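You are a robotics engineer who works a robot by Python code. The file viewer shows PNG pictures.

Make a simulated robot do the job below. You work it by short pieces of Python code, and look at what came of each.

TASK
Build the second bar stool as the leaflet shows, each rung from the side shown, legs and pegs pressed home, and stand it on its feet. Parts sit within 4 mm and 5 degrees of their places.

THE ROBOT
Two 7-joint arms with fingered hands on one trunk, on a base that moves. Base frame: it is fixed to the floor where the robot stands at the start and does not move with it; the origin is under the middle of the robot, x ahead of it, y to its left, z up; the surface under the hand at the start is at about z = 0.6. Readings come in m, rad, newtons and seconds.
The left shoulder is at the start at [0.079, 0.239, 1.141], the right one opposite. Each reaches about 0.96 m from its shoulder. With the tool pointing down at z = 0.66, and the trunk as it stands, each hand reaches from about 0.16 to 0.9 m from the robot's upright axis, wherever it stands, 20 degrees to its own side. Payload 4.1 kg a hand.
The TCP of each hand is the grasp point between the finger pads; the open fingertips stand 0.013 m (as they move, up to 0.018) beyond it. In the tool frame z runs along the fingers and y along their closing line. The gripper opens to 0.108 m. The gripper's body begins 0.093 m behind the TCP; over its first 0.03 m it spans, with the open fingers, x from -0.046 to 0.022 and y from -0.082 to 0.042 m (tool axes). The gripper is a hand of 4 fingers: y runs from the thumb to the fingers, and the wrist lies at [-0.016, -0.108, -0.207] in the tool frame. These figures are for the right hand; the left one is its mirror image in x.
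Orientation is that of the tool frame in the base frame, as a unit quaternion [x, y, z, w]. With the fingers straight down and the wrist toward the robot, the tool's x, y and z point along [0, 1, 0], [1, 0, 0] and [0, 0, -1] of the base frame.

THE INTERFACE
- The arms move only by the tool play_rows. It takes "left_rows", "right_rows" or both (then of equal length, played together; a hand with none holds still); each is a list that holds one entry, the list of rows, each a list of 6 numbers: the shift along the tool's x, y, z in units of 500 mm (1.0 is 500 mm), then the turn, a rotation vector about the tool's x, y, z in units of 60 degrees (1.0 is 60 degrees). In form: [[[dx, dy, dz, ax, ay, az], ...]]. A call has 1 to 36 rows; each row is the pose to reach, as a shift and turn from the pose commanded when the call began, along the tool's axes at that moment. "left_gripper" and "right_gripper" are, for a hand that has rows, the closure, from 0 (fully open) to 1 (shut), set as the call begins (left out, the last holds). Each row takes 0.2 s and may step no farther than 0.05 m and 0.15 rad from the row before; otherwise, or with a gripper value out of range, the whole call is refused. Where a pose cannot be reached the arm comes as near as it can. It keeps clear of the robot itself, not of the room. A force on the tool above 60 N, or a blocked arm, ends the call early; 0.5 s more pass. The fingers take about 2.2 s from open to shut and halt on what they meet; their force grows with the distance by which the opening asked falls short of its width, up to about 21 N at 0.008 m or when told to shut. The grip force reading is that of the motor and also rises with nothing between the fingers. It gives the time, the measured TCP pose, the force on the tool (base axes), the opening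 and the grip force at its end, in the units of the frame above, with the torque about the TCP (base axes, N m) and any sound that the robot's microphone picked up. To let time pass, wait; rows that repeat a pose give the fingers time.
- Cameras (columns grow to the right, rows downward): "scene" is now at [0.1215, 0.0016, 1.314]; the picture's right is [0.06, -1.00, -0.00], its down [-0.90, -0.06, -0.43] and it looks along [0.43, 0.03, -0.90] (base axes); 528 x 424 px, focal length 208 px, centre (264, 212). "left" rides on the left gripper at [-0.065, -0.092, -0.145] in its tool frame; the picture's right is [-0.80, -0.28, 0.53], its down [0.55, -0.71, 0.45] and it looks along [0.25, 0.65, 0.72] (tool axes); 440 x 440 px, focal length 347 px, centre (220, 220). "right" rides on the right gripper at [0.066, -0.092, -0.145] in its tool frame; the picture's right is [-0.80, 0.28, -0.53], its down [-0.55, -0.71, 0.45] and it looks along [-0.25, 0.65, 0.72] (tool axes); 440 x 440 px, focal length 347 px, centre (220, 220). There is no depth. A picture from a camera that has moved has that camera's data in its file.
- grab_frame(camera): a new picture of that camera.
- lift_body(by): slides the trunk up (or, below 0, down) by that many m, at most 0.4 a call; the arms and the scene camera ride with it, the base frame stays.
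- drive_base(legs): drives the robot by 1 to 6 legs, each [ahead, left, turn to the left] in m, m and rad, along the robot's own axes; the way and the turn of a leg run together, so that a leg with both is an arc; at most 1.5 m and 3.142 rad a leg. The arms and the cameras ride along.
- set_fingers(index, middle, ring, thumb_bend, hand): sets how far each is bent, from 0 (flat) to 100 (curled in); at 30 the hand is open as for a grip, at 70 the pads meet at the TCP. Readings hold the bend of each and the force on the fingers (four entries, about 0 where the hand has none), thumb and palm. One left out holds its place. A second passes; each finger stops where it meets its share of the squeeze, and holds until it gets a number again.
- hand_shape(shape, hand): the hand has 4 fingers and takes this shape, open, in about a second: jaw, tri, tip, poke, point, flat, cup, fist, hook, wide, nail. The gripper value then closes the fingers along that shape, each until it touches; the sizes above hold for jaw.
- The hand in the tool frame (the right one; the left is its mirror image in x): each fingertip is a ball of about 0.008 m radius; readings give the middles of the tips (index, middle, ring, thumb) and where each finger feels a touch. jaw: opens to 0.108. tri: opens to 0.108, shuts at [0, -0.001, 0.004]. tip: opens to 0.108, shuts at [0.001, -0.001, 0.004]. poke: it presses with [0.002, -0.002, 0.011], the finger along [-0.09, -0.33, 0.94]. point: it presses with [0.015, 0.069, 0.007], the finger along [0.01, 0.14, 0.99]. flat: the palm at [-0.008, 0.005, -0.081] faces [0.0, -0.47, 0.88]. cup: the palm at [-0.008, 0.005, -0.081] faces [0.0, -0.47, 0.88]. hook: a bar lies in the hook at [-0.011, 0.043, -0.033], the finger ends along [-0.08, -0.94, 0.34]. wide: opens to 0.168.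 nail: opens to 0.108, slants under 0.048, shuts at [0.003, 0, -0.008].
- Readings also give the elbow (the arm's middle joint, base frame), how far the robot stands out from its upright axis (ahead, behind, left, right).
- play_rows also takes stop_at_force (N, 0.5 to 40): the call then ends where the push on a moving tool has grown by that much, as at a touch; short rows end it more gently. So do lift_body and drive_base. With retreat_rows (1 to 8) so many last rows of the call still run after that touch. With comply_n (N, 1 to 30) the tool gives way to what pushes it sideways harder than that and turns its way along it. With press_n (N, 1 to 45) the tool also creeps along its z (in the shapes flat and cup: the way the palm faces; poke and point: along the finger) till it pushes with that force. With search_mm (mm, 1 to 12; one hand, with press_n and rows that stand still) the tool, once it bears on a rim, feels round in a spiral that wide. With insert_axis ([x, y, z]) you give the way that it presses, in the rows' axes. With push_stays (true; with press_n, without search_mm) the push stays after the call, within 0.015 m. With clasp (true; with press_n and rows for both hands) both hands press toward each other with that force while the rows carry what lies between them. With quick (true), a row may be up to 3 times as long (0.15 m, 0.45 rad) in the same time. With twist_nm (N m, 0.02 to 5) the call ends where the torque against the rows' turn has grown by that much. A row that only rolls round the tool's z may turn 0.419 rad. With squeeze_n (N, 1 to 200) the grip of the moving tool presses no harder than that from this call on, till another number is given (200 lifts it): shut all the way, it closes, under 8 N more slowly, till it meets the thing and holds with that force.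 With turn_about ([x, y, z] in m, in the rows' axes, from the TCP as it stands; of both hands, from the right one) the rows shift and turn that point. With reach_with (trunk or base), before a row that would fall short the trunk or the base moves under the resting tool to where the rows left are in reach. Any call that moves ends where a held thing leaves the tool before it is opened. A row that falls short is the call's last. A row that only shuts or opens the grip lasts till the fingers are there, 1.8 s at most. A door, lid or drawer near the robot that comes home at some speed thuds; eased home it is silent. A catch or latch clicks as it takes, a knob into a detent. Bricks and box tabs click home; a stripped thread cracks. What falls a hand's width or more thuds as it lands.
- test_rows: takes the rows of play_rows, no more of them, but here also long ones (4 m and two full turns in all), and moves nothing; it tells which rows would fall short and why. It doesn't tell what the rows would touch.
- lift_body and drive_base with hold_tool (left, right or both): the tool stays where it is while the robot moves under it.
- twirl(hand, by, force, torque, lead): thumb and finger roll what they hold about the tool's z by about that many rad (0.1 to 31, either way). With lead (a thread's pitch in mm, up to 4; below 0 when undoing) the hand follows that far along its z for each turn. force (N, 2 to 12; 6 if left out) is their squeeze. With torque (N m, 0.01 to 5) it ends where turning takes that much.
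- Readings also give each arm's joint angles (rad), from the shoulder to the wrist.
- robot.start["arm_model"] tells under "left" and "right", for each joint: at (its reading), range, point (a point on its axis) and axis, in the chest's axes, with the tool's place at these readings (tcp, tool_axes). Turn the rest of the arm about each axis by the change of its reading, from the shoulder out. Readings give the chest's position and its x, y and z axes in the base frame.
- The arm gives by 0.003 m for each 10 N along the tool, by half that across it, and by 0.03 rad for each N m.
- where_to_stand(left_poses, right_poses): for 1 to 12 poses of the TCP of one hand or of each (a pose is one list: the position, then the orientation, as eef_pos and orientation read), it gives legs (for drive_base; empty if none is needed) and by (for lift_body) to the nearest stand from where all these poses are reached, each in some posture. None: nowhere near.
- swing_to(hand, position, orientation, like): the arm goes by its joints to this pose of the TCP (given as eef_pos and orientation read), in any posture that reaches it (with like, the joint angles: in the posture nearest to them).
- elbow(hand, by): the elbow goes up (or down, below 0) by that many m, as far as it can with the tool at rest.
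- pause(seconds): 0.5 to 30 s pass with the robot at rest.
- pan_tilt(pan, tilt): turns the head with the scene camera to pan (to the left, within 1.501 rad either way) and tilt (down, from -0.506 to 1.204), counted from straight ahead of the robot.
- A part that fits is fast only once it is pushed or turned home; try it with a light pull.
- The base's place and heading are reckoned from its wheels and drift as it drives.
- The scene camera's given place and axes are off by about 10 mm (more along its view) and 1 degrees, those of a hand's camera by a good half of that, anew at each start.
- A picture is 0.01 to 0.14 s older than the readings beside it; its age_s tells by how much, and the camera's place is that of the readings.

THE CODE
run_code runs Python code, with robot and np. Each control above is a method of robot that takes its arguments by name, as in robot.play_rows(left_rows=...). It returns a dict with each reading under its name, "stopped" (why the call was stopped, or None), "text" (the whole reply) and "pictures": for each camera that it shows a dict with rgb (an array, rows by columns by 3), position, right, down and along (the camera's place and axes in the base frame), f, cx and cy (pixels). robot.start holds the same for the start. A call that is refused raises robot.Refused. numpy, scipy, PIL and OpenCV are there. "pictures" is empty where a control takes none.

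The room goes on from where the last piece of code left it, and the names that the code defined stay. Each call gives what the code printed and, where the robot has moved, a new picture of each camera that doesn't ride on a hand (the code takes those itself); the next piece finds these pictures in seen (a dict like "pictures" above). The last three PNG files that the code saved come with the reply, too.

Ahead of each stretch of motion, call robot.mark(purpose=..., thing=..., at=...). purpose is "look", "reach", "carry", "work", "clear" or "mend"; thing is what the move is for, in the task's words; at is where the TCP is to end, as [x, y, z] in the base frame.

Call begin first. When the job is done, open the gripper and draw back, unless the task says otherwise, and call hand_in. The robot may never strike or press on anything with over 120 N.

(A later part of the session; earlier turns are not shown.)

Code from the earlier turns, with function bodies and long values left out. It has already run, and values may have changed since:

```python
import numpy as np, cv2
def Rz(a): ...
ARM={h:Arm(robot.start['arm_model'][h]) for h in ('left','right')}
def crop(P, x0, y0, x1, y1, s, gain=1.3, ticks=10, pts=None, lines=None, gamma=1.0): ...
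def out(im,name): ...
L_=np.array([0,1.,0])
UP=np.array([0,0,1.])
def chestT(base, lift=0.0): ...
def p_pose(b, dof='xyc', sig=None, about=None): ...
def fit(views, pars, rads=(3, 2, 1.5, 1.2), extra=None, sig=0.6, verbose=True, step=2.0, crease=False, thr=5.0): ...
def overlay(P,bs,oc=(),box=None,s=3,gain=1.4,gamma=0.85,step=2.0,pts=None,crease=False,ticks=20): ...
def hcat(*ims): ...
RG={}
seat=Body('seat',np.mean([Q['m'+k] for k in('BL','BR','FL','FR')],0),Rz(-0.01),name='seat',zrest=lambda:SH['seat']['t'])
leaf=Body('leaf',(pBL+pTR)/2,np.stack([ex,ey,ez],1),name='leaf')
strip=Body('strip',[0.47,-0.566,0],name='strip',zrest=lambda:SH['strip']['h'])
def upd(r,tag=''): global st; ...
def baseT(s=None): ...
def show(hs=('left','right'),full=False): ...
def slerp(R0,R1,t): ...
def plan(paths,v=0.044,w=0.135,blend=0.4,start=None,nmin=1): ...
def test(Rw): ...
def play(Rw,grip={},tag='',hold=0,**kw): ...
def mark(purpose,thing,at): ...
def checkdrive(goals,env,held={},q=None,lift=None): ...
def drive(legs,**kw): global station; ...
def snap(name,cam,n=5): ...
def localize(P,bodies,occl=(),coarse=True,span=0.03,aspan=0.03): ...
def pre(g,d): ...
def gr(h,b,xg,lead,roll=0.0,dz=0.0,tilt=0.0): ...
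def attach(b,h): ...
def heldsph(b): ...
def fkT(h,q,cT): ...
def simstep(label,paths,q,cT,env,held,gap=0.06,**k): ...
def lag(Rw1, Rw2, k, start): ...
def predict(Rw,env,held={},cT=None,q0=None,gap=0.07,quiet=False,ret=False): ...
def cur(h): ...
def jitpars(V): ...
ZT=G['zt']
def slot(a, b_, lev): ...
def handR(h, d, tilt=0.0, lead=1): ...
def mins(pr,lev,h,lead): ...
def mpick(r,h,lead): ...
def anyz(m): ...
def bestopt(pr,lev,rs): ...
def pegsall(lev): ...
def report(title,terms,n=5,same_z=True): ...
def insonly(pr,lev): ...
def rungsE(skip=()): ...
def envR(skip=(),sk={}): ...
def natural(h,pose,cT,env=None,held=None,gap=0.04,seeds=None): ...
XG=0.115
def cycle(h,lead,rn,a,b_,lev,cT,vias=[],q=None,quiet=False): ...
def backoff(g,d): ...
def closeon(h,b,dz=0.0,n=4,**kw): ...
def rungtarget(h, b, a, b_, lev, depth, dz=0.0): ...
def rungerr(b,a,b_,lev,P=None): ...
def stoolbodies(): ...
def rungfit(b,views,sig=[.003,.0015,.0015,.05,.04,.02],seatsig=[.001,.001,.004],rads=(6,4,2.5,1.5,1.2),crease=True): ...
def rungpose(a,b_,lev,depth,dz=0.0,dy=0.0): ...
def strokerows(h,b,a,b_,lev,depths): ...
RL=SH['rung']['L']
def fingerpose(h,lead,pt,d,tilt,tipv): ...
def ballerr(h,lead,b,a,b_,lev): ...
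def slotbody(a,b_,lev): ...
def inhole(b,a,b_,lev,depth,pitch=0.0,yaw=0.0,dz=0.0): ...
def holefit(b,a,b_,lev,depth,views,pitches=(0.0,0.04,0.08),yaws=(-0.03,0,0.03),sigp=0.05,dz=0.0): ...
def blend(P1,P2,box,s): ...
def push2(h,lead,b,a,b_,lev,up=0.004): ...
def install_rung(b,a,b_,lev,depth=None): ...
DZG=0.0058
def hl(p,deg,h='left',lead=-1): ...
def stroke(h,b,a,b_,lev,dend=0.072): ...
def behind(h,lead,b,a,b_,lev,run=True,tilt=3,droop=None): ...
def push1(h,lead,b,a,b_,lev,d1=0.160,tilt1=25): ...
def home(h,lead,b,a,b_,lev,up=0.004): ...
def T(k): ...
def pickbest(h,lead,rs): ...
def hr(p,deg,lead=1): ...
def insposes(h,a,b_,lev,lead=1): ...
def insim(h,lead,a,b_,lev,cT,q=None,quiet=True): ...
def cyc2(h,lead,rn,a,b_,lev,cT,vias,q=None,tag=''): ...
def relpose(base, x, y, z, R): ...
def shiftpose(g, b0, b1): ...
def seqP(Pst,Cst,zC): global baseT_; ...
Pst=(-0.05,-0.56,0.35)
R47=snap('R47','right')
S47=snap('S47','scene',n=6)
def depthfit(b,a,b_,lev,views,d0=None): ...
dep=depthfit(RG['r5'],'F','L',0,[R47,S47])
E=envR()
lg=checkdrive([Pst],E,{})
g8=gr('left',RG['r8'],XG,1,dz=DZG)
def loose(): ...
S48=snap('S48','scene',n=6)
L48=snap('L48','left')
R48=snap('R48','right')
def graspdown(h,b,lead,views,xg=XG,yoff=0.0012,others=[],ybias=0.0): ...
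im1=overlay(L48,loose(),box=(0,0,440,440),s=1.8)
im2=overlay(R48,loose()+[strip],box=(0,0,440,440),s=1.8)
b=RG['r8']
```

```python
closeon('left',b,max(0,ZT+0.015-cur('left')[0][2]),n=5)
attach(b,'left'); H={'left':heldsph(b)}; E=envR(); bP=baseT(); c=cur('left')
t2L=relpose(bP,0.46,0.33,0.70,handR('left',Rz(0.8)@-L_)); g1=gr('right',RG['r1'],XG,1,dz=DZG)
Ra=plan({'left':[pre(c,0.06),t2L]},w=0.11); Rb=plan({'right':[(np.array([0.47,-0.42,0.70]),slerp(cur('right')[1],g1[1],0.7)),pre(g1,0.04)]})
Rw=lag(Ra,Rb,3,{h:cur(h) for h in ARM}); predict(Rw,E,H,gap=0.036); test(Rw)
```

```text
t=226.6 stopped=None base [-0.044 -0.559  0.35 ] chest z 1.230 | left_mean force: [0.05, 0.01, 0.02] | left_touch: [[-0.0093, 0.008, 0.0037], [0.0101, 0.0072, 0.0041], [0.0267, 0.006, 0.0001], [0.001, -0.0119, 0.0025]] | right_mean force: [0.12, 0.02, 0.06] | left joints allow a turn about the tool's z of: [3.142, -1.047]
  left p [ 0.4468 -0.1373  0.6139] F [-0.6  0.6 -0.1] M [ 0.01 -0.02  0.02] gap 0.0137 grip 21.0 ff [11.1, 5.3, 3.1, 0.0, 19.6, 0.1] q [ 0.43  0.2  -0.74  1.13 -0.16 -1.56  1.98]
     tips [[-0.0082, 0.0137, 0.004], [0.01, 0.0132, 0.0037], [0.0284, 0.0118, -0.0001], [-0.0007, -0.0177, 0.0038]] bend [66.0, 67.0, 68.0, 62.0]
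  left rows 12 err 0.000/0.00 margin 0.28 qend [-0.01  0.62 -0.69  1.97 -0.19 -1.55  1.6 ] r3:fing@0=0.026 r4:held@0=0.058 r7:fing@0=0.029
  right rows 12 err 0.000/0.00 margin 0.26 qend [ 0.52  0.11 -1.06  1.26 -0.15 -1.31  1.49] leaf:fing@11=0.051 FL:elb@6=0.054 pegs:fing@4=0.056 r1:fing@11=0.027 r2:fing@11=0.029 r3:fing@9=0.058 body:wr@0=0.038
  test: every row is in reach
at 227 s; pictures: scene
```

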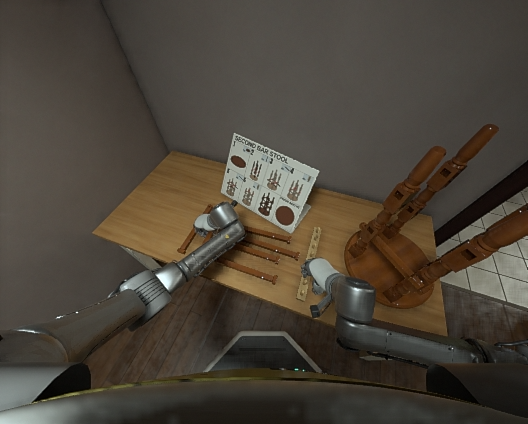

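```python
mark('reach','rung r1; r8 lifted aside',g1[0])
play(Rw,grip={'right':0.68},tag='lift r8, to r1'); show()
R49=snap('R49','right'); L49=snap('L49','left'); S49=snap('S49','scene')
def handfit(b,views,sig=[.003,.0015,.0015,.05,.04,.03],rads=(7,4,2.5,1.5,1.2)):
    V=[(P,[b],[]) for P in views]; fit(V,[p_pose(b,'xyzabc',sig=sig,about=[0.115,0,0])]+jitpars(V),rads=rads,crease=True); print(b.name,'in hand',b.t+b.R[:,0]*0.115,'axis',b.R[:,0],'side',b.R[:,1])
handfit(RG['r8'],[L49,S49])
out(hcat(overlay(L49,[RG['r8']],box=(0,0,440,440),s=1.8,crease=True),overlay(R49,loose(),box=(0,0,440,440),s=1.8)),'a.png')
b=RG['r1']; g=graspdown('right',b,1,[R49],others=[RG['r2']],yoff=0.002)
```

```text
t=230.4 stopped=None base [-0.044 -0.559  0.35 ] chest z 1.229 | left_touch: [[-0.0091, 0.0076, 0.0039], [0.0098, 0.0072, 0.0033], [0.0279, 0.0057, 0.0], [0.0008, -0.0119, 0.003]] | left joints allow a turn about the tool's z of: [6.283, -1.222] | right joints allow a turn about the tool's z of: [0.698, -1.571]
  left p [ 0.2747 -0.0917  0.6999] F [0.  0.1 0.1] M [0.01 0.03 0.04] gap 0.0136 grip 20.7 ff [11.1, 5.3, 3.7, 0.0, 20.0, 0.1] q [ 0.    0.66 -0.72  1.98 -0.18 -1.55  1.64]
  right p [ 0.5197 -0.3491  0.6544] F [ 0.6 -0.5  0.5] M [ 0.    0.01 -0.03] gap 0.0365 grip 0.1 ff [0.0, 0.1, 0.0, 0.1, 0.0, 0.0] q [ 0.51  0.11 -1.06  1.26 -0.16 -1.31  1.49]
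L49 n=478 med=0.09 | S49 n=23 med=0.13
   r8:xyzabc [ -0.1  -2.3   0.4   4.4   3.1 -63.3] +- [0.2 0.1 0.2 2.4 2.1 1.4]
r8 in hand [-0.0005 -0.0017  0.0051] axis [-0.998   0.0628  0.0047] side [0.0629 0.998  0.0019]
R49 n=442 med=0.15
   r1:xyc [-0.2 -1.5  3.2] +- [0.7 0.7 4. ]
   r2:xyc [-0.6 -1.1  0.1] +- [0.7 0.7 4.1]
  right rows 3 err 0.000/0.00 margin 0.49 qend [ 0.51  0.09 -1.08  1.12 -0.17 -1.19  1.54] leaf:fing@2=0.030 r2:fing@1=0.011 r3:fing@2=0.053
t=231.5 stopped=None base [-0.044 -0.559  0.35 ] chest z 1.229 | left_touch: [[-0.0077, 0.0084, 0.0037], [0.009, 0.0072, 0.0039], [0.027, 0.0061, 0.0001], [0.0019, -0.0115, 0.0033]] | right joints allow a turn about the tool's z of: [0.698, -1.745]
  right p [ 0.5249 -0.3524  0.6152] F [ 0.1  0.9 -0.3] M [ 0.01  0.02 -0.01] gap 0.0365 grip 0.1 ff [0.0, 0.0, 0.1, 0.0, 0.0, 0.1] q [ 0.51  0.09 -1.08  1.12 -0.18 -1.19  1.53]
  TCP over table 0.0157 miss [ 0.0026 -0.0013  0.0002]
at 231 s; pictures: scene, a.png
```

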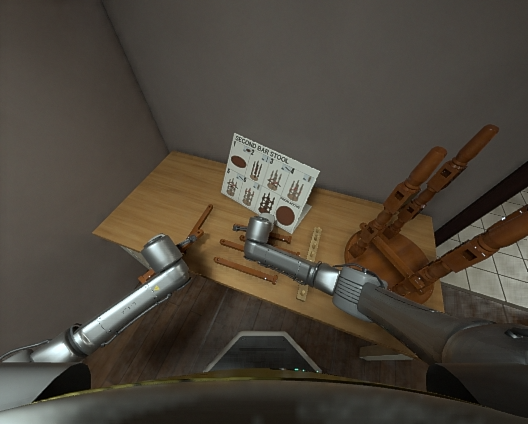

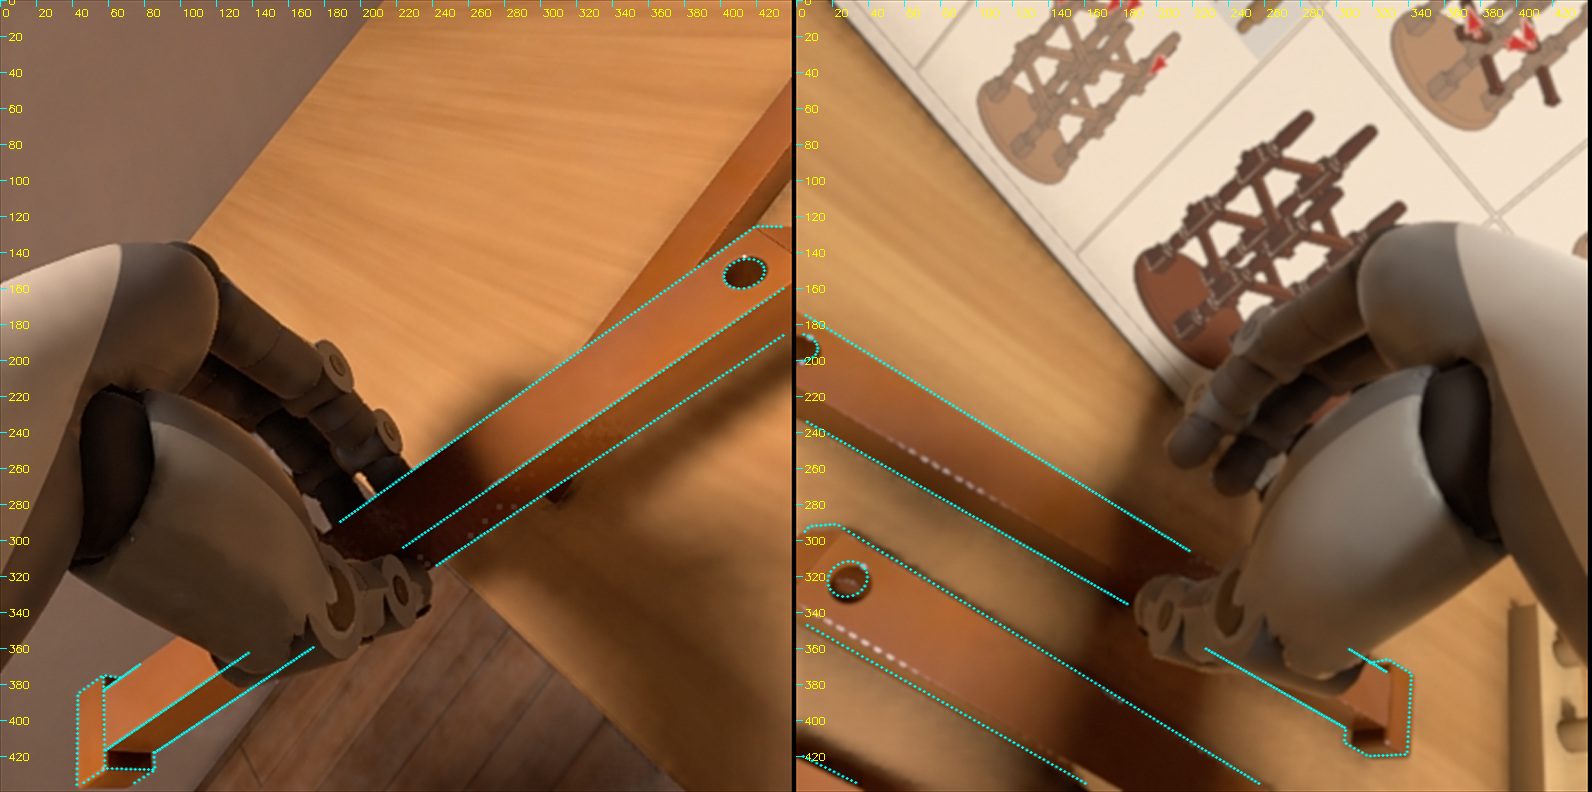

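```python
closeon('right',b,max(0,ZT+0.015-cur('right')[0][2]),n=5)
attach(b,'right'); H['right']=heldsph(b); E=envR(); c=cur('right'); bP=baseT()
t2R=relpose(bP,0.37,-0.17,0.69,handR('right',Rz(0.05)@L_))
Rw=plan({'right':[pre(c,0.07),t2R]},w=0.11); q=predict(Rw,E,H,gap=0.02); test(Rw)
for Cst,zC in (((-0.04,-0.82,0.0),1.40),((-0.04,-0.82,0.0),1.36)):
    lg=checkdrive([(-0.11,-0.70,0.05),Cst],E,H,q); cT=chestT(Cst,zC-1.1388); q2=dict(q)
    for h,pr in (('left','LB'),('right','RB')):
        print(fkT(h,q2[h],cT)[0]); ps=insposes(h,pr[0],pr[1],0,1)
        via=[] if h=='left' else [(np.array([0.36,-1.12,0.82]),slerp(fkT(h,q2[h],cT)[1],ps[0][1],0.5))]
        q2=simstep('to',{h:via+[ps[0]]},q2,cT,E,H,gap=0.02); q3=simstep('ins',{h:ps[1:]},q2,cT,E,{},gap=0.04,blend=0.05)
```

```text
t=233.8 stopped=None base [-0.044 -0.559  0.35 ] chest z 1.229 | left_mean force: [-0.13, -0.01, -0.57] | left_touch: [[-0.0098, 0.0081, 0.0041], [0.0104, 0.0076, 0.0048], [0.0282, 0.0067, 0.0003], [0.0011, -0.0116, 0.0033]] | right_mean force: [0.07, -0.12, 0.15] | right_touch: [[0.009, 0.0077, 0.0044], [-0.0098, 0.0073, 0.0043], [-0.0262, 0.0071, -0.0006], [-0.0015, -0.0119, 0.0026]] | right joints allow a turn about the tool's z of: [0.698, -1.745]
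  right p [ 0.5249 -0.3524  0.6154] F [-0.5  0.   0.7] M [ 0.02 -0.03  0.02] gap 0.0132 grip 20.8 ff [11.3, 5.6, 2.7, 0.0, 19.6, 0.0] q [ 0.51  0.09 -1.08  1.12 -0.18 -1.19  1.53]
     tips [[0.0081, 0.0126, 0.0041], [-0.0099, 0.0134, 0.0038], [-0.0278, 0.012, 0.0], [0.0005, -0.0179, 0.003]] bend [66.0, 66.0, 67.0, 63.0]
  right rows 10 err 0.000/0.00 margin 0.38 qend [ 0.01  0.75 -1.13  2.13 -0.32 -1.21  1.3 ] leaf:held@0=0.028 pegs:held@4=0.022 r2:fing@0=0.023 r3:held@4=0.048 r4:held@7=0.050 body:wr@9=0.049
  test: every row is in reach
legs [[-0.093, -0.125, -0.3], [0.067, -0.122, -0.05]] left/pegs:held@1.0=0.039 left/r2:held@0.9=0.065 left/r3:held@0.6=0.065 left/r4:held@1.0=0.064 left/r7:fing@0.1=0.071 right/seat:fing@0.7=0.053 right/FL:fing@0.4=0.033 right/FR0:fing@0.9=0.064 right/FL0:fing@0.5=0.038 right/pegs:held@0.3=0.025 right/r2:fing@0.0=0.073 right/r4:held@0.0=0.054 base/tleg:@1.0=0.056
[ 0.4194 -0.4939  0.873 ]
to
  left rows 5 err 0.000/0.00 margin 0.37 qend [ 0.1   0.37 -0.88  1.76 -0.33 -1.64  1.73] BL:held@4=0.005 FL0:held@4=0.025
ins
  left rows 14 err 0.000/0.00 margin 0.37 qend [ 0.11  0.23 -0.87  1.58 -0.51 -1.24  2.02] FL:cam@13=0.028 BL:fing@13=0.009 FL0:fing@13=0.032
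[ 0.3338 -0.994   0.8614]
to
  right rows 8 err 0.000/0.00 margin 0.40 qend [ 0.07  0.56 -0.81  1.68 -0.22 -1.35  1.69] FL:held@1=0.043 FR:held@7=0.004 FR0:held@7=0.023 FL0:held@1=0.051 body:wr@0=0.058
ins
  right rows 14 err 0.000/0.00 margin 0.61 qend [ 0.07  0.41 -0.8   1.53 -0.41 -0.97  1.99] FL:cam@13=0.028 FR:fing@13=0.009 FR0:fing@13=0.024
legs [[-0.093, -0.125, -0.3], [0.067, -0.122, -0.05]] left/pegs:held@1.0=0.039 left/r2:held@0.9=0.065 left/r3:held@0.6=0.065 left/r4:held@1.0=0.064 left/r7:fing@0.1=0.071 right/seat:fing@0.7=0.053 right/FL:fing@0.4=0.033 right/FR0:fing@0.9=0.064 right/FL0:fing@0.5=0.038 right/pegs:held@0.3=0.025 right/r2:fing@0.0=0.073 right/r4:held@0.0=0.054 base/tleg:@1.0=0.056
[ 0.4194 -0.4939  0.833 ]
to
  left rows 5 err 0.000/0.00 margin 0.27 qend [ 0.1   0.37 -0.85  1.87 -0.32 -1.74  1.66] BL:held@4=0.005 FL0:held@4=0.025
ins
  left rows 14 err 0.000/0.00 margin 0.27 qend [ 0.08  0.2  -0.8   1.69 -0.52 -1.31  1.89] FL:wr@3=0.026 BL:fing@13=0.009 FL0:fing@13=0.032
[ 0.3338 -0.994   0.8214]
to
  right rows 8 err 0.000/0.00 margin 0.38 qend [ 0.08  0.6  -0.8   1.81 -0.18 -1.45  1.66] FL:held@1=0.043 FR:held@7=0.004 FR0:held@7=0.023 FL0:held@1=0.036 body:wr@0=0.056
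ins
  right rows 14 err 0.000/0.00 margin 0.51 qend [ 0.08  0.45 -0.79  1.68 -0.36 -1.08  1.93] FL:wr@3=0.027 FR:fing@13=0.009 FR0:fing@13=0.024
at 234 s; pictures: scene
```

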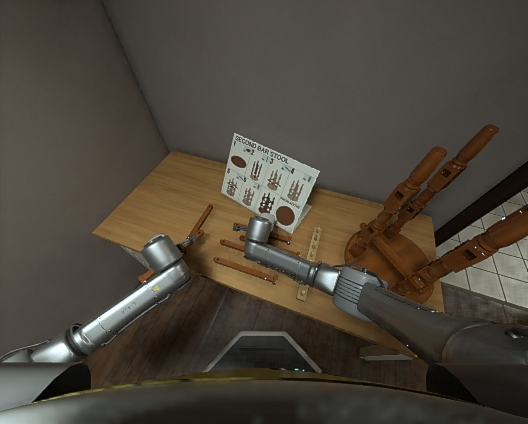

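```python
pl=insposes('left','L','B',0,1)[0]
mark('carry','two rungs to the side holes of the lower level',pl[0])
play(Rw,tag='lift r1'); upd(robot.lift_body(by=0.13),'lift'); show()
Cst=(-0.04,-0.82,0.0); lg=checkdrive([(-0.115,-0.70,0.05),Cst],E,H)
```

```text
t=238.6 stopped=None base [-0.044 -0.559  0.35 ] chest z 1.359 | left_touch: [[-0.009, 0.0073, 0.0042], [0.0093, 0.0075, 0.004], [0.0267, 0.0058, -0.0009], [0.0008, -0.0114, 0.0035]] | right_touch: [[0.0089, 0.0086, 0.004], [-0.0103, 0.0068, 0.0032], [-0.0269, 0.0069, -0.0002], [-0.0011, -0.012, 0.003]]
  left p [ 0.275  -0.0922  0.8296] F [ 0.4 -1.1 -0.2] M [-0.01  0.    0.03] gap 0.0136 grip 21.0 ff [9.5, 6.0, 3.1, 0.0, 18.5, 0.0] q [ 0.    0.66 -0.72  1.98 -0.17 -1.55  1.64]
  right p [ 0.3604 -0.5914  0.8166] F [ 0.6 -0.9 -0.6] M [0.01 0.   0.02] gap 0.0132 grip 21.0 ff [11.1, 5.1, 3.7, 0.1, 19.9, 0.0] q [ 0.03  0.76 -1.16  2.13 -0.33 -1.22  1.34]
legs [[-0.098, -0.124, -0.3], [0.072, -0.122, -0.05]] right/FL:fing@0.4=0.037 right/FR0:held@0.5=0.034 right/FL0:fing@0.5=0.035 base/tleg:@1.0=0.056
at 239 s; pictures: scene
```

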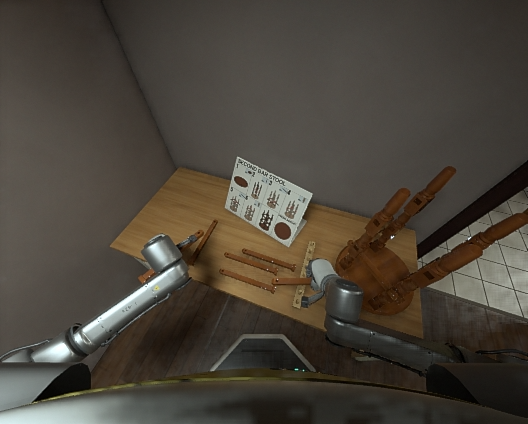

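```python
drive(lg); show()
S50=snap('S50','scene',n=6); L50=snap('L50','left'); R50=snap('R50','right')
localize(S50,loose()+stoolbodies()+[strip],[leaf])
handfit(RG['r8'],[L50,S50]); handfit(RG['r1'],[R50,S50])
V=[(P,stoolbodies(),[RG['r1'],RG['r8']]) for P in (S50,R50)]
fit(V,[p_pose(seat,'xyc',sig=[.002,.002,.01])]+jitpars(V),rads=(3,2,1.5,1.2),crease=True)
out(hcat(overlay(S50,loose()+stoolbodies()+[strip,RG['r1'],RG['r8']],box=(120,90,420,330),s=3.3),overlay(R50,[RG['r1']]+stoolbodies(),box=(0,0,440,440),s=1.8,crease=True)),'a.png'); show()
```

```text
t=241.6 stopped=None base [-0.046 -0.814  0.004] chest z 1.359 | left_touch: [[-0.0102, 0.0082, 0.0043], [0.0091, 0.0079, 0.0046], [0.0272, 0.0065, -0.0003], [0.0001, -0.0131, 0.0018]] | right_touch: [[0.009, 0.0079, 0.0039], [-0.0098, 0.0078, 0.0048], [-0.0273, 0.0072, 0.0003], [-0.0011, -0.0118, 0.0024]]
  left p [ 0.4167 -0.4848  0.8296] F [-0.4  0.3 -1.5] M [-0.01  0.   -0.03] gap 0.0136 grip 21.1 ff [9.6, 5.2, 3.4, 0.0, 18.1, 0.1] q [ 0.    0.66 -0.72  1.98 -0.17 -1.56  1.64]
  right p [ 0.3258 -0.983   0.8182] F [ 0.3 -0.1 -1.2] M [-0.02 -0.   -0.02] gap 0.013 grip 20.8 ff [11.0, 4.9, 4.0, 0.1, 19.9, 0.0] q [ 0.03  0.76 -1.16  2.13 -0.33 -1.22  1.34]
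coarse [13.7761 -0.     -0.003  -0.005 ]
S50 n=915 med=0.21
   base [-0.4  1.5  0.2] +- [0.2 0.4 0.7]
base now [-0.0469 -0.8152 -0.0008]
L50 n=527 med=0.11 | S50 n=26 med=0.20
   r8:xyzabc [-0.5 -0.1  0.   7.3  1.7 23.4] +- [0.1 0.1 0.1 2.1 1.8 1.1]
r8 in hand [-0.001  -0.0018  0.0051] axis [-0.9992  0.0394  0.0068] side [0.0395 0.9992 0.0091]
R50 n=439 med=0.16 | S50 n=65 med=0.11
   r1:xyzabc [ -1.3   1.8  -1.6 -11.2   2.6  24.9] +- [0.2 0.1 0.2 2.6 2.2 1.3]
r1 in hand [ 0.0002 -0.0027  0.0046] axis [ 0.9996  0.0279 -0.0011] side [ 0.0279 -0.9995  0.0122]
S50 n=919 med=0.19 | R50 n=1047 med=0.44
   seat:xyc [-0.5  0.3 -0.7] +- [0.5 0.5 1.2]
t=241.6 stopped=None base [-0.047 -0.815 -0.001] chest z 1.359 | left_touch: [[-0.0102, 0.0082, 0.0043], [0.0091, 0.0079, 0.0046], [0.0272, 0.0065, -0.0003], [0.0001, -0.0131, 0.0018]] | right_touch: [[0.009, 0.0079, 0.0039], [-0.0098, 0.0078, 0.0048], [-0.0273, 0.0072, 0.0003], [-0.0011, -0.0118, 0.0024]]
  left p [ 0.4179 -0.4885  0.8296] F [-0.4  0.3 -1.5] M [-0.01  0.   -0.03] gap 0.0136 grip 21.1 ff [9.6, 5.2, 3.4, 0.0, 18.1, 0.1] q [ 0.    0.66 -0.72  1.98 -0.17 -1.56  1.64]
  right p [ 0.3246 -0.9864  0.8182] F [ 0.3 -0.1 -1.2] M [-0.02 -0.   -0.02] gap 0.013 grip 20.8 ff [11.0, 4.9, 4.0, 0.1, 19.9, 0.0] q [ 0.03  0.76 -1.16  2.13 -0.33 -1.22  1.34]
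at 242 s; pictures: scene, a.png
```

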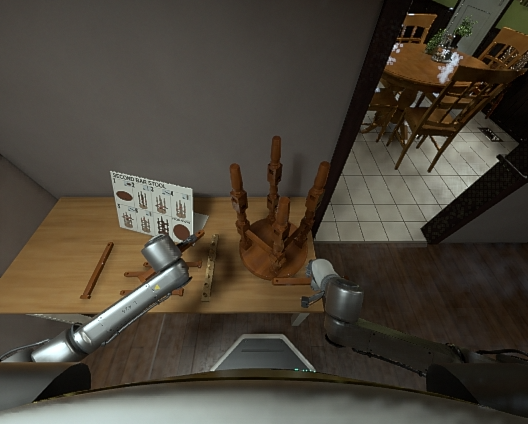

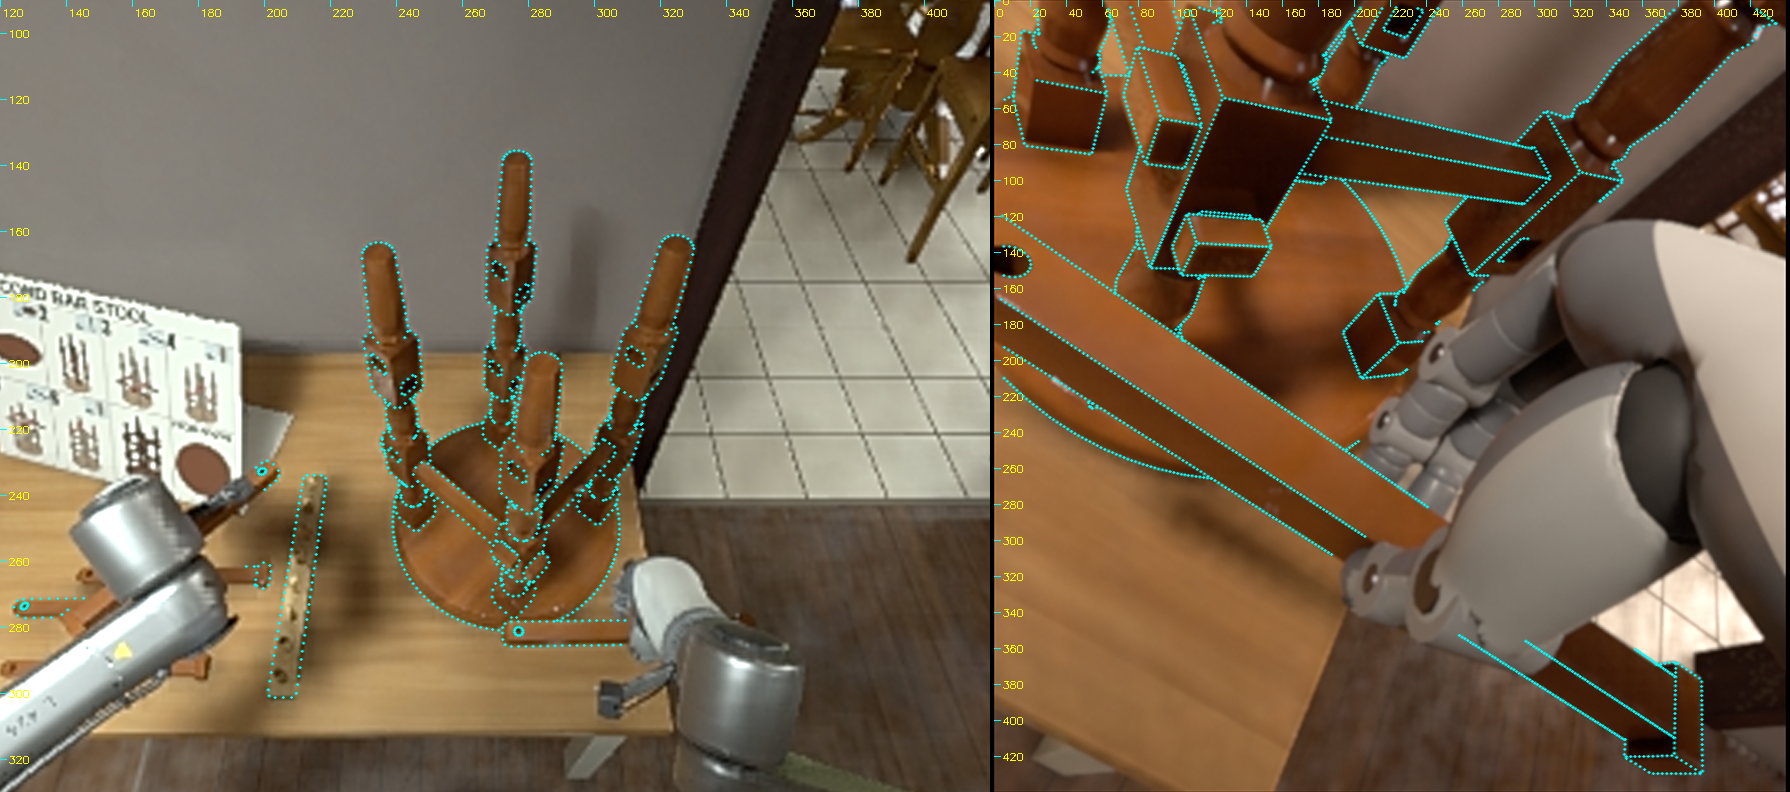

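```python
b=RG['r8']; H={'left':heldsph(RG['r8']),'right':heldsph(RG['r1'])}; E=envR()
tg=rungtarget('left',b,'L','B',0,-0.012); e,d=slot('L','B',0)
Rw=plan({'left':[(tg[0]-d*0.025,tg[1]),tg]},v=0.04); predict(Rw,E,H,gap=0.02); test(Rw)
mark('carry','rung to the lower high hole of the left leg',tg[0])
play(Rw,tag='carry r8'); show(('left',))
L51=snap('L51','left'); S51=snap('S51','scene',n=6); R51=snap('R51','right')
rungfit(b,[L51,S51,R51]); rungerr(b,'L','B',0)
out(hcat(overlay(L51,[b]+stoolbodies(),box=(0,0,440,440),s=1.8,crease=True),overlay(S51,[b]+stoolbodies(),box=(180,180,310,300),s=6.5,crease=True,gain=1.8)),'a.png')
```

```text
left rows 6 err 0.000/0.00 margin 0.30 qend [ 0.11  0.37 -0.85  1.86 -0.33 -1.71  1.64] BL:held@5=0.003 FL0:held@5=0.023
  test: every row is in reach
t=244.0 stopped=None base [-0.047 -0.815 -0.001] chest z 1.361 | left_touch: [[-0.0097, 0.0077, 0.0041], [0.0083, 0.0068, 0.0039], [0.0269, 0.0053, -0.0004], [0.0013, -0.0133, 0.0019]] | right_touch: [[0.0084, 0.0087, 0.0042], [-0.0089, 0.0072, 0.0042], [-0.0273, 0.0069, 0.0], [-0.0009, -0.0119, 0.0029]] | left joints allow a turn about the tool's z of: [6.283, -0.873]
  left p [ 0.4295 -0.6237  0.8243] F [ 0.3 -0.7  0.3] M [-0.    0.01 -0.02] gap 0.0136 grip 20.8 ff [9.4, 5.2, 3.4, 0.0, 18.0, 0.0] q [ 0.12  0.39 -0.88  1.87 -0.31 -1.72  1.68]
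L51 n=534 med=0.13 | S51 n=905 med=0.20 | R51 n=1037 med=0.51
   r8:xyzabc [ 0.1 -0.1 -0.1 -0.9 -1.9  1.2] +- [0.1 0.1 0.1 2.1 1.7 1. ]
   seat:xyc [-0.4 -0.3 -0.4] +- [0.4 0.4 1.1]
  r8: depth -10.0  tip left -0.6 up -1.3 mm | yaw 3 pitch(up) -0 roll -2 mrad
at 244 s; pictures: scene, a.png
```

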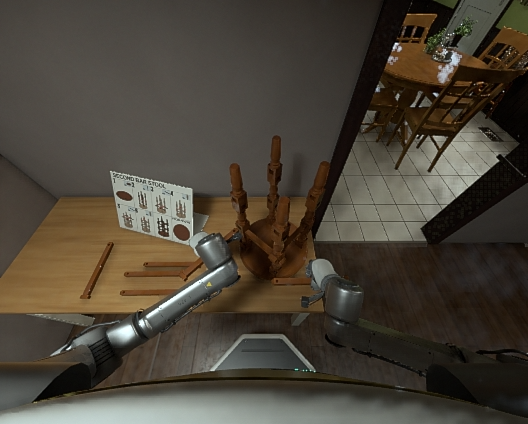

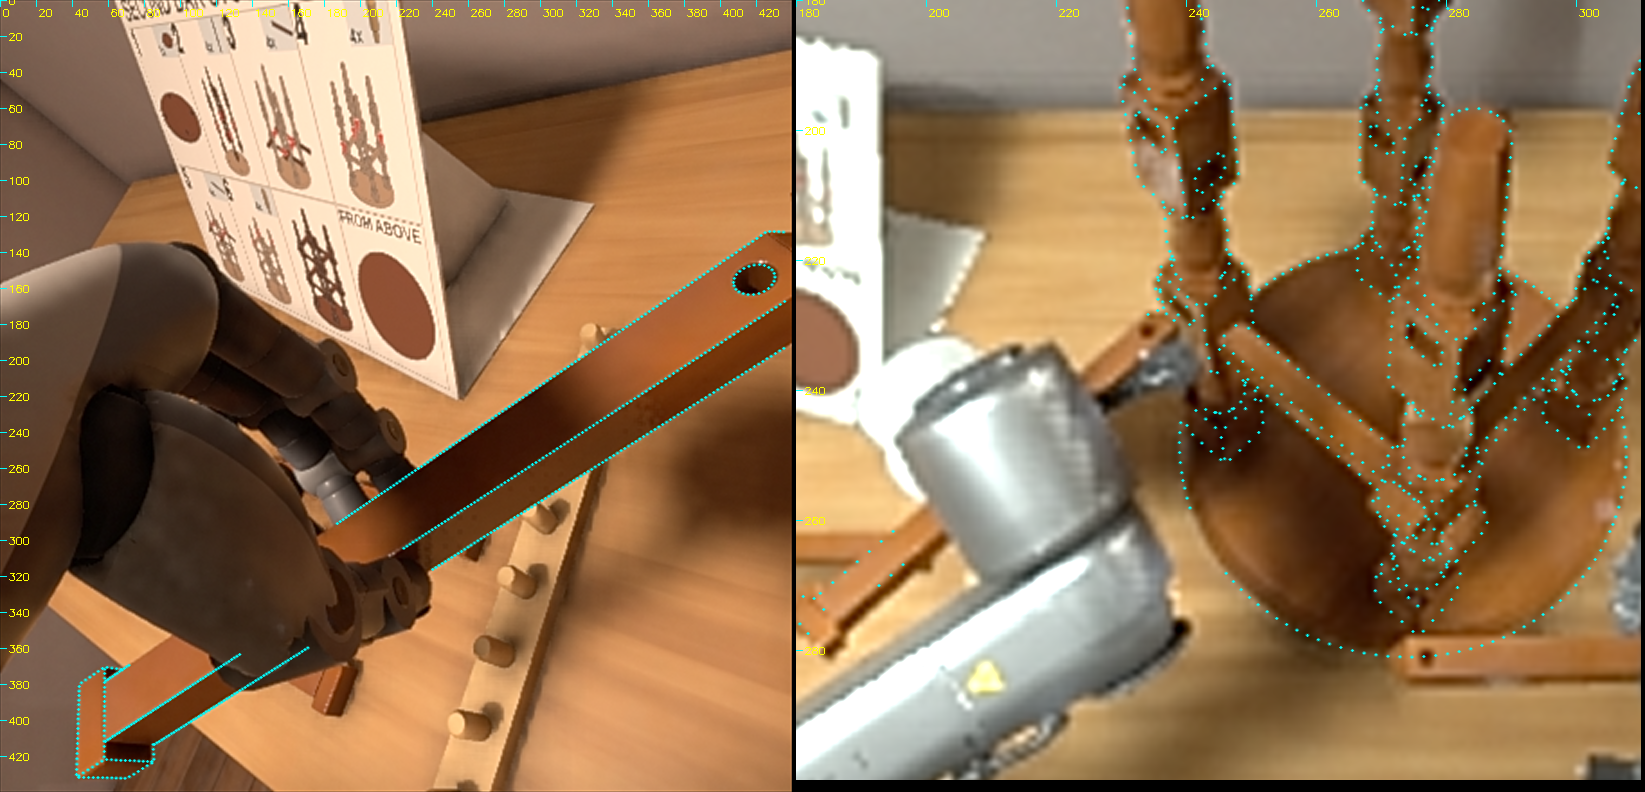

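```python
stroke('left',b,'L','B',0,0.098)
L52=snap('L52','left'); S52=snap('S52','scene'); R52=snap('R52','right')
rungfit(b,[L52,S52,R52],rads=(4,2.5,1.5,1.2)); rungerr(b,'L','B',0)
out(hcat(overlay(L52,[b]+stoolbodies(),box=(0,0,440,440),s=1.8,crease=True),overlay(R52,[b]+stoolbodies(),[RG['r1']],box=(0,0,440,440),s=1.8,crease=True)),'a.png')
```

```text
r8: depth -10.0  tip left -0.6 up -1.3 mm | yaw 3 pitch(up) -0 roll -2 mrad
  left rows 9 err 0.000/0.00 margin 0.29 qend [ 0.3   0.16 -0.81  1.55 -0.34 -1.68  1.62] FL:wr@8=0.015 BL:palm@8=0.011 FL0:fing@8=0.037
t=249.2 stopped=None base [-0.047 -0.815 -0.001] chest z 1.359 | left_touch: [[-0.0086, 0.0076, 0.0046], [0.0087, 0.0067, 0.0046], [0.0269, 0.0061, -0.0001], [0.0009, -0.0131, 0.0033]] | right_touch: [[0.009, 0.0076, 0.0043], [-0.0098, 0.0074, 0.0041], [-0.0267, 0.0073, 0.0], [-0.0011, -0.0114, 0.0027]] | left joints allow a turn about the tool's z of: [2.094, -0.873]
  left p [ 0.5107 -0.693   0.8255] F [-0.6  0.1 -2.6] M [ 0.07  0.01 -0.02] gap 0.0143 grip 20.7 ff [9.2, 5.3, 2.6, 0.0, 17.9, 0.0] q [ 0.33  0.23 -0.89  1.6  -0.26 -1.71  1.69]
  r8: depth 96.6  tip left 2.8 up -0.1 mm | yaw -5 pitch(up) -0 roll 0 mrad
L52 n=1120 med=0.32 | S52 n=739 med=0.21 | R52 n=1047 med=0.44
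   r8:xyzabc [-0.1 -0.1  0.3 -5.  28.5  7. ] +- [0.2 0.1 0.1 2.5 2.  1.2]
   seat:xyc [ 1.9 -0.2 -0.6] +- [0.4 0.4 1.1]
  r8: depth 94.0  tip left 0.3 up -4.3 mm | yaw -4 pitch(up) -35 roll -2 mrad
at 249 s; pictures: scene, a.png
```

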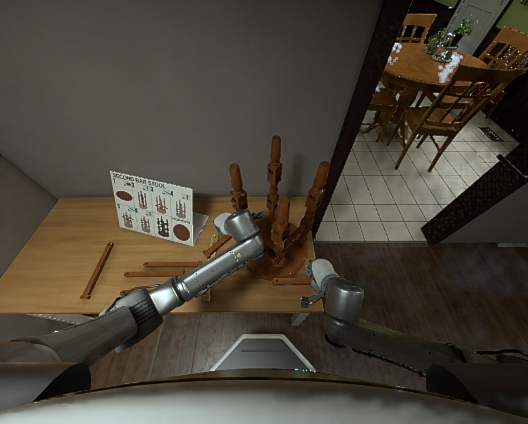

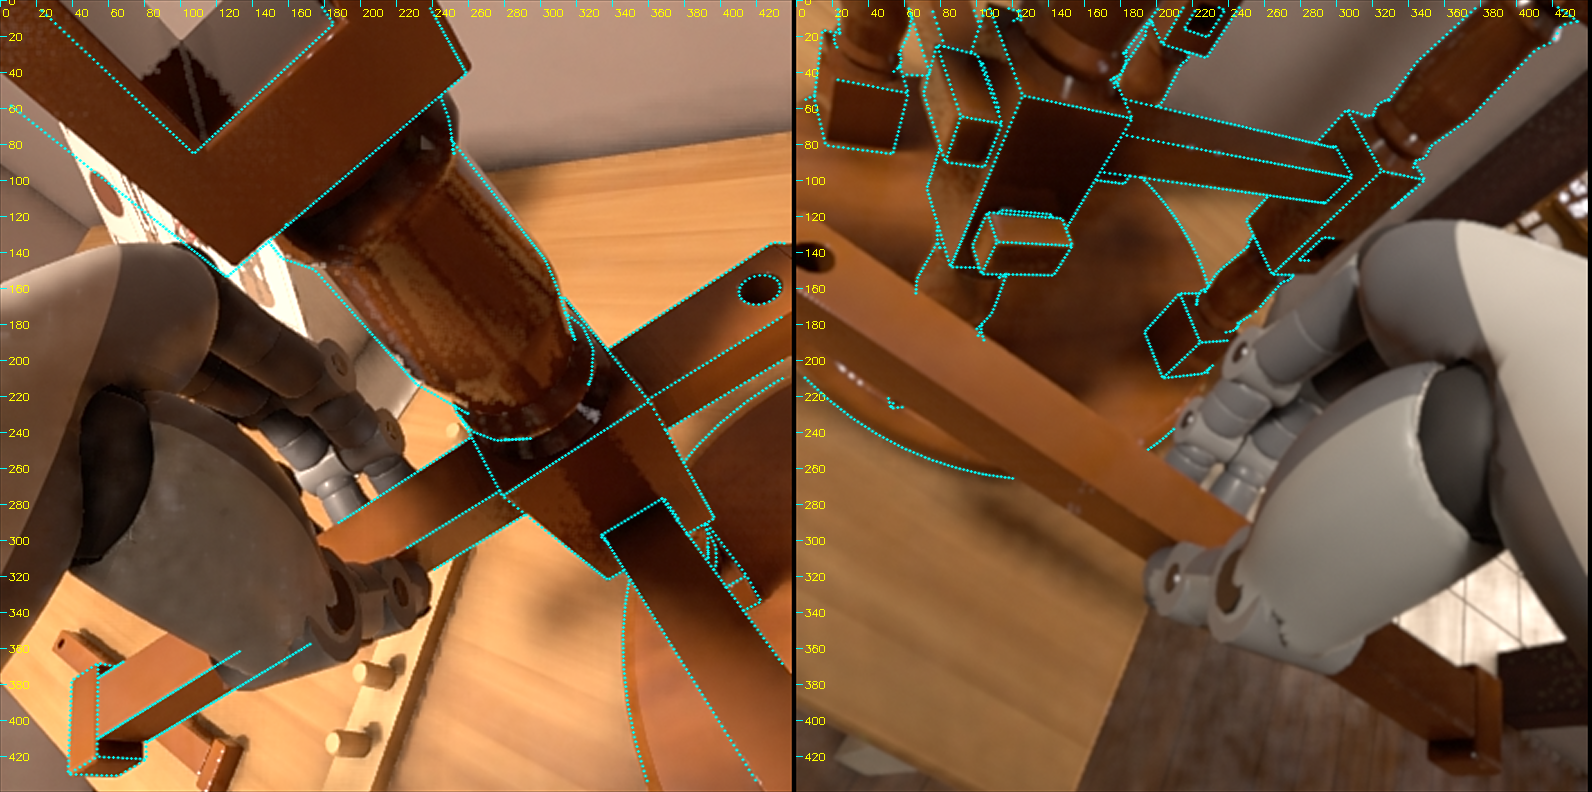

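```python
dep=behind('left',1,b,'L','B',0); H.pop('left')
L53=snap('L53','left'); S53=snap('S53','scene')
holefit(b,'L','B',0,dep,[L53,S53]); ballerr('left',1,b,'L','B',0)
out(hcat(overlay(L53,[b]+stoolbodies(),box=(0,0,440,440),s=1.8,crease=True),overlay(S53,[b]+stoolbodies(),box=(180,180,310,300),s=6.5,crease=True,gain=1.8)),'a.png')
```

```text
r8: depth 94.0  tip left 0.3 up -4.3 mm | yaw -4 pitch(up) -35 roll -2 mrad
  left rows 8 err 0.000/0.00 margin 0.31 qend [-0.05  0.38 -0.85  1.95 -0.43 -1.66  1.68] FL:wr@1=0.023 BL:palm@1=0.014 FL0:fing@1=0.039
  test: every row is in reach
t=253.3 stopped=None base [-0.047 -0.815 -0.001] chest z 1.359 | right_touch: [[0.0085, 0.008, 0.0043], [-0.0104, 0.0067, 0.0034], [-0.028, 0.006, -0.0001], [-0.0005, -0.0113, 0.0038]] | left joints allow a turn about the tool's z of: [6.283, -0.873]
  left p [ 0.3746 -0.614   0.8189] F [-0.3 -0.3  0.1] M [-0.    0.01  0.  ] gap 0.0447 grip 0.2 ff [0.0, 0.0, 0.0, 0.1, 0.1, 0.0] q [-0.01  0.44 -0.91  1.97 -0.39 -1.7   1.76]
scores [4.75 4.75 4.75 4.75 4.75 4.75 2.71 2.39 2.35]
L53 n=292 med=0.09 | S53 n=988 med=0.19
   r8:xbc [ 0.  -7.9 -1.1] +- [0.7 4.2 3.8]
   seat:xyc [-0.4  0.1  0.2] +- [0.5 0.5 1.2]
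  r8: depth 93.9  tip left -1.6 up 2.8 mm | yaw -22 pitch(up) 38 roll -0 mrad
  ball from head centre: along -17.0 left -4.9 up 2.0 | head vs axis left 4.1 up -7.1
at 253 s; pictures: scene, a.png
```

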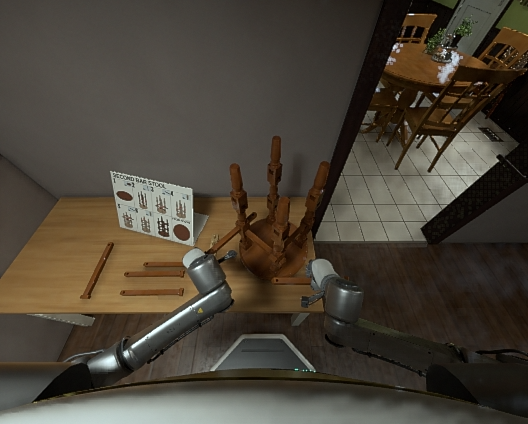

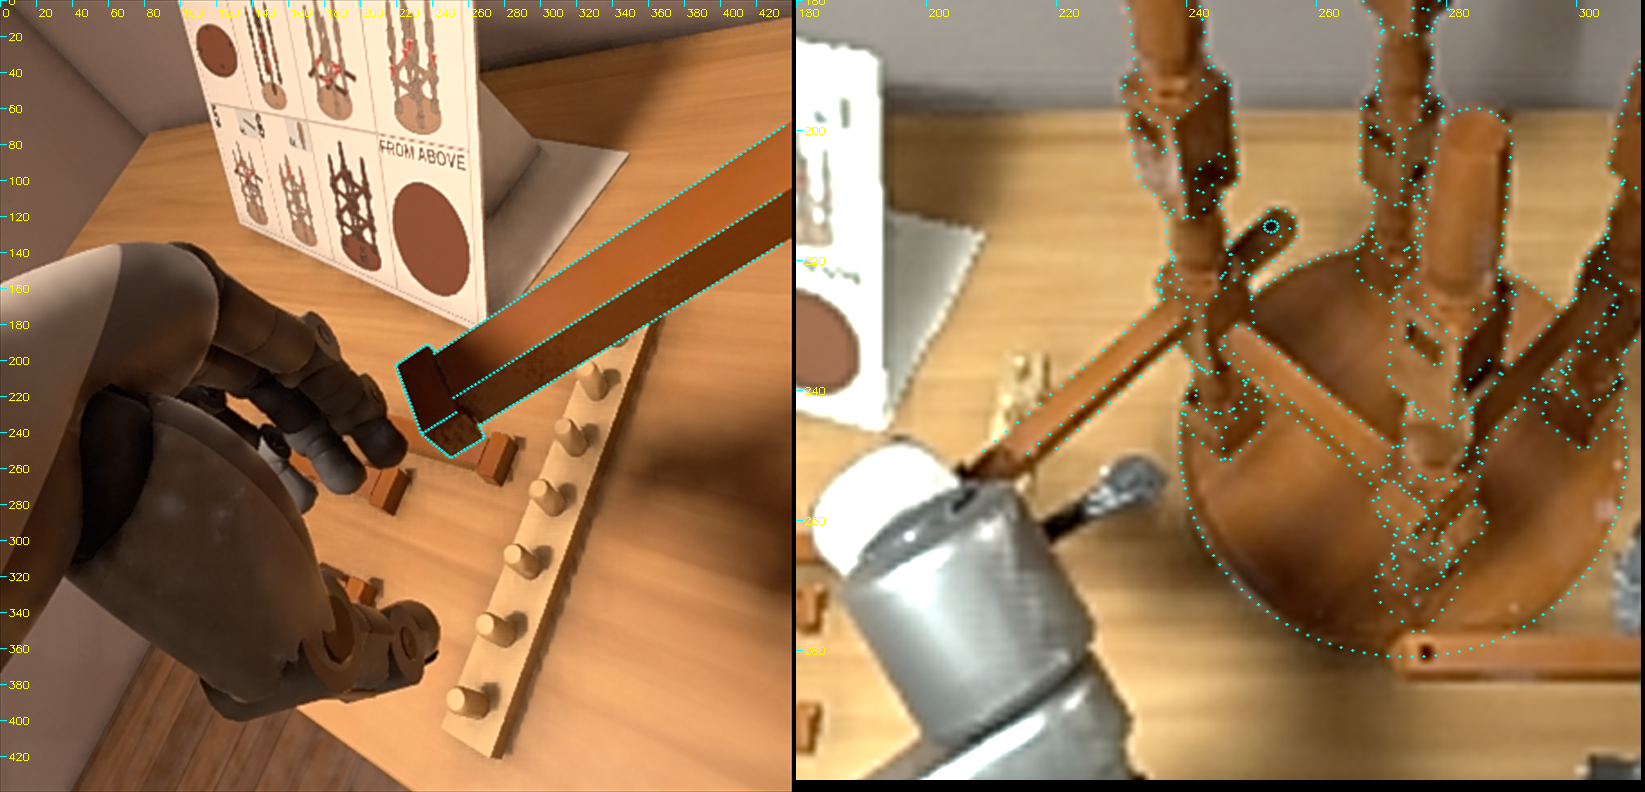

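```python
def balance(h,lead,b,a,b_,lev,tag,more=[]):
    rw=push1(h,lead,b,a,b_,lev)
    predict({h:rw},envR((b.name,)),H,gap=0.044); test({h:rw})
    mark('work','rung pushed toward the second leg',rw[-1][0])
    play({h:rw},tag='push1 '+b.name,stop_at_force=5); show((h,))
    P1=snap(h[0].upper()+tag,h); P2=snap('S'+tag,'scene')
    holefit(b,a,b_,lev,0.159,[P1,P2],pitches=(0,),sigp=0.003,dz=-0.0007); ballerr(h,lead,b,a,b_,lev); return P1,P2
L54,S54=balance('left',1,b,'L','B',0,'54')
out(hcat(overlay(L54,[b]+stoolbodies(),box=(0,0,440,440),s=1.8,crease=True),overlay(S54,[b]+stoolbodies(),box=(200,180,310,280),s=7.5,crease=True,gain=1.8)),'a.png')
```

```text
left rows 9 err 0.000/0.00 margin 0.33 qend [-0.04  0.41 -0.86  1.92 -0.5  -1.34  1.96] 
  test: every row is in reach
t=257.5 stopped=None base [-0.047 -0.815 -0.001] chest z 1.359 | right_touch: [[0.0084, 0.008, 0.005], [-0.0107, 0.0071, 0.0041], [-0.0264, 0.0072, -0.0013], [-0.0015, -0.0117, 0.0028]] | left joints allow a turn about the tool's z of: [6.283, -1.396]
  left p [ 0.4278 -0.6617  0.8335] F [ 0.1  0.3 -0.3] M [ 0.02  0.01 -0.03] gap 0.0447 grip 0.0 ff [0.0, 0.0, 0.0, 0.0, 0.0, 0.0] q [-0.03  0.43 -0.89  1.93 -0.49 -1.35  1.99]
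scores [4.1  4.1  4.08]
L54 n=730 med=0.25 | S54 n=982 med=0.19
   r8:xbc [-0.2  1.8  5.6] +- [0.2 2.3 2.1]
   seat:xyc [-0.   0.1 -0.6] +- [0.5 0.4 1.1]
  r8: depth 160.1  tip left 2.7 up -1.3 mm | yaw 19 pitch(up) -4 roll 0 mrad
  ball from head centre: along -10.3 left 2.8 up 13.5 | head vs axis left -2.4 up -0.2
at 257 s; pictures: scene, a.png
```

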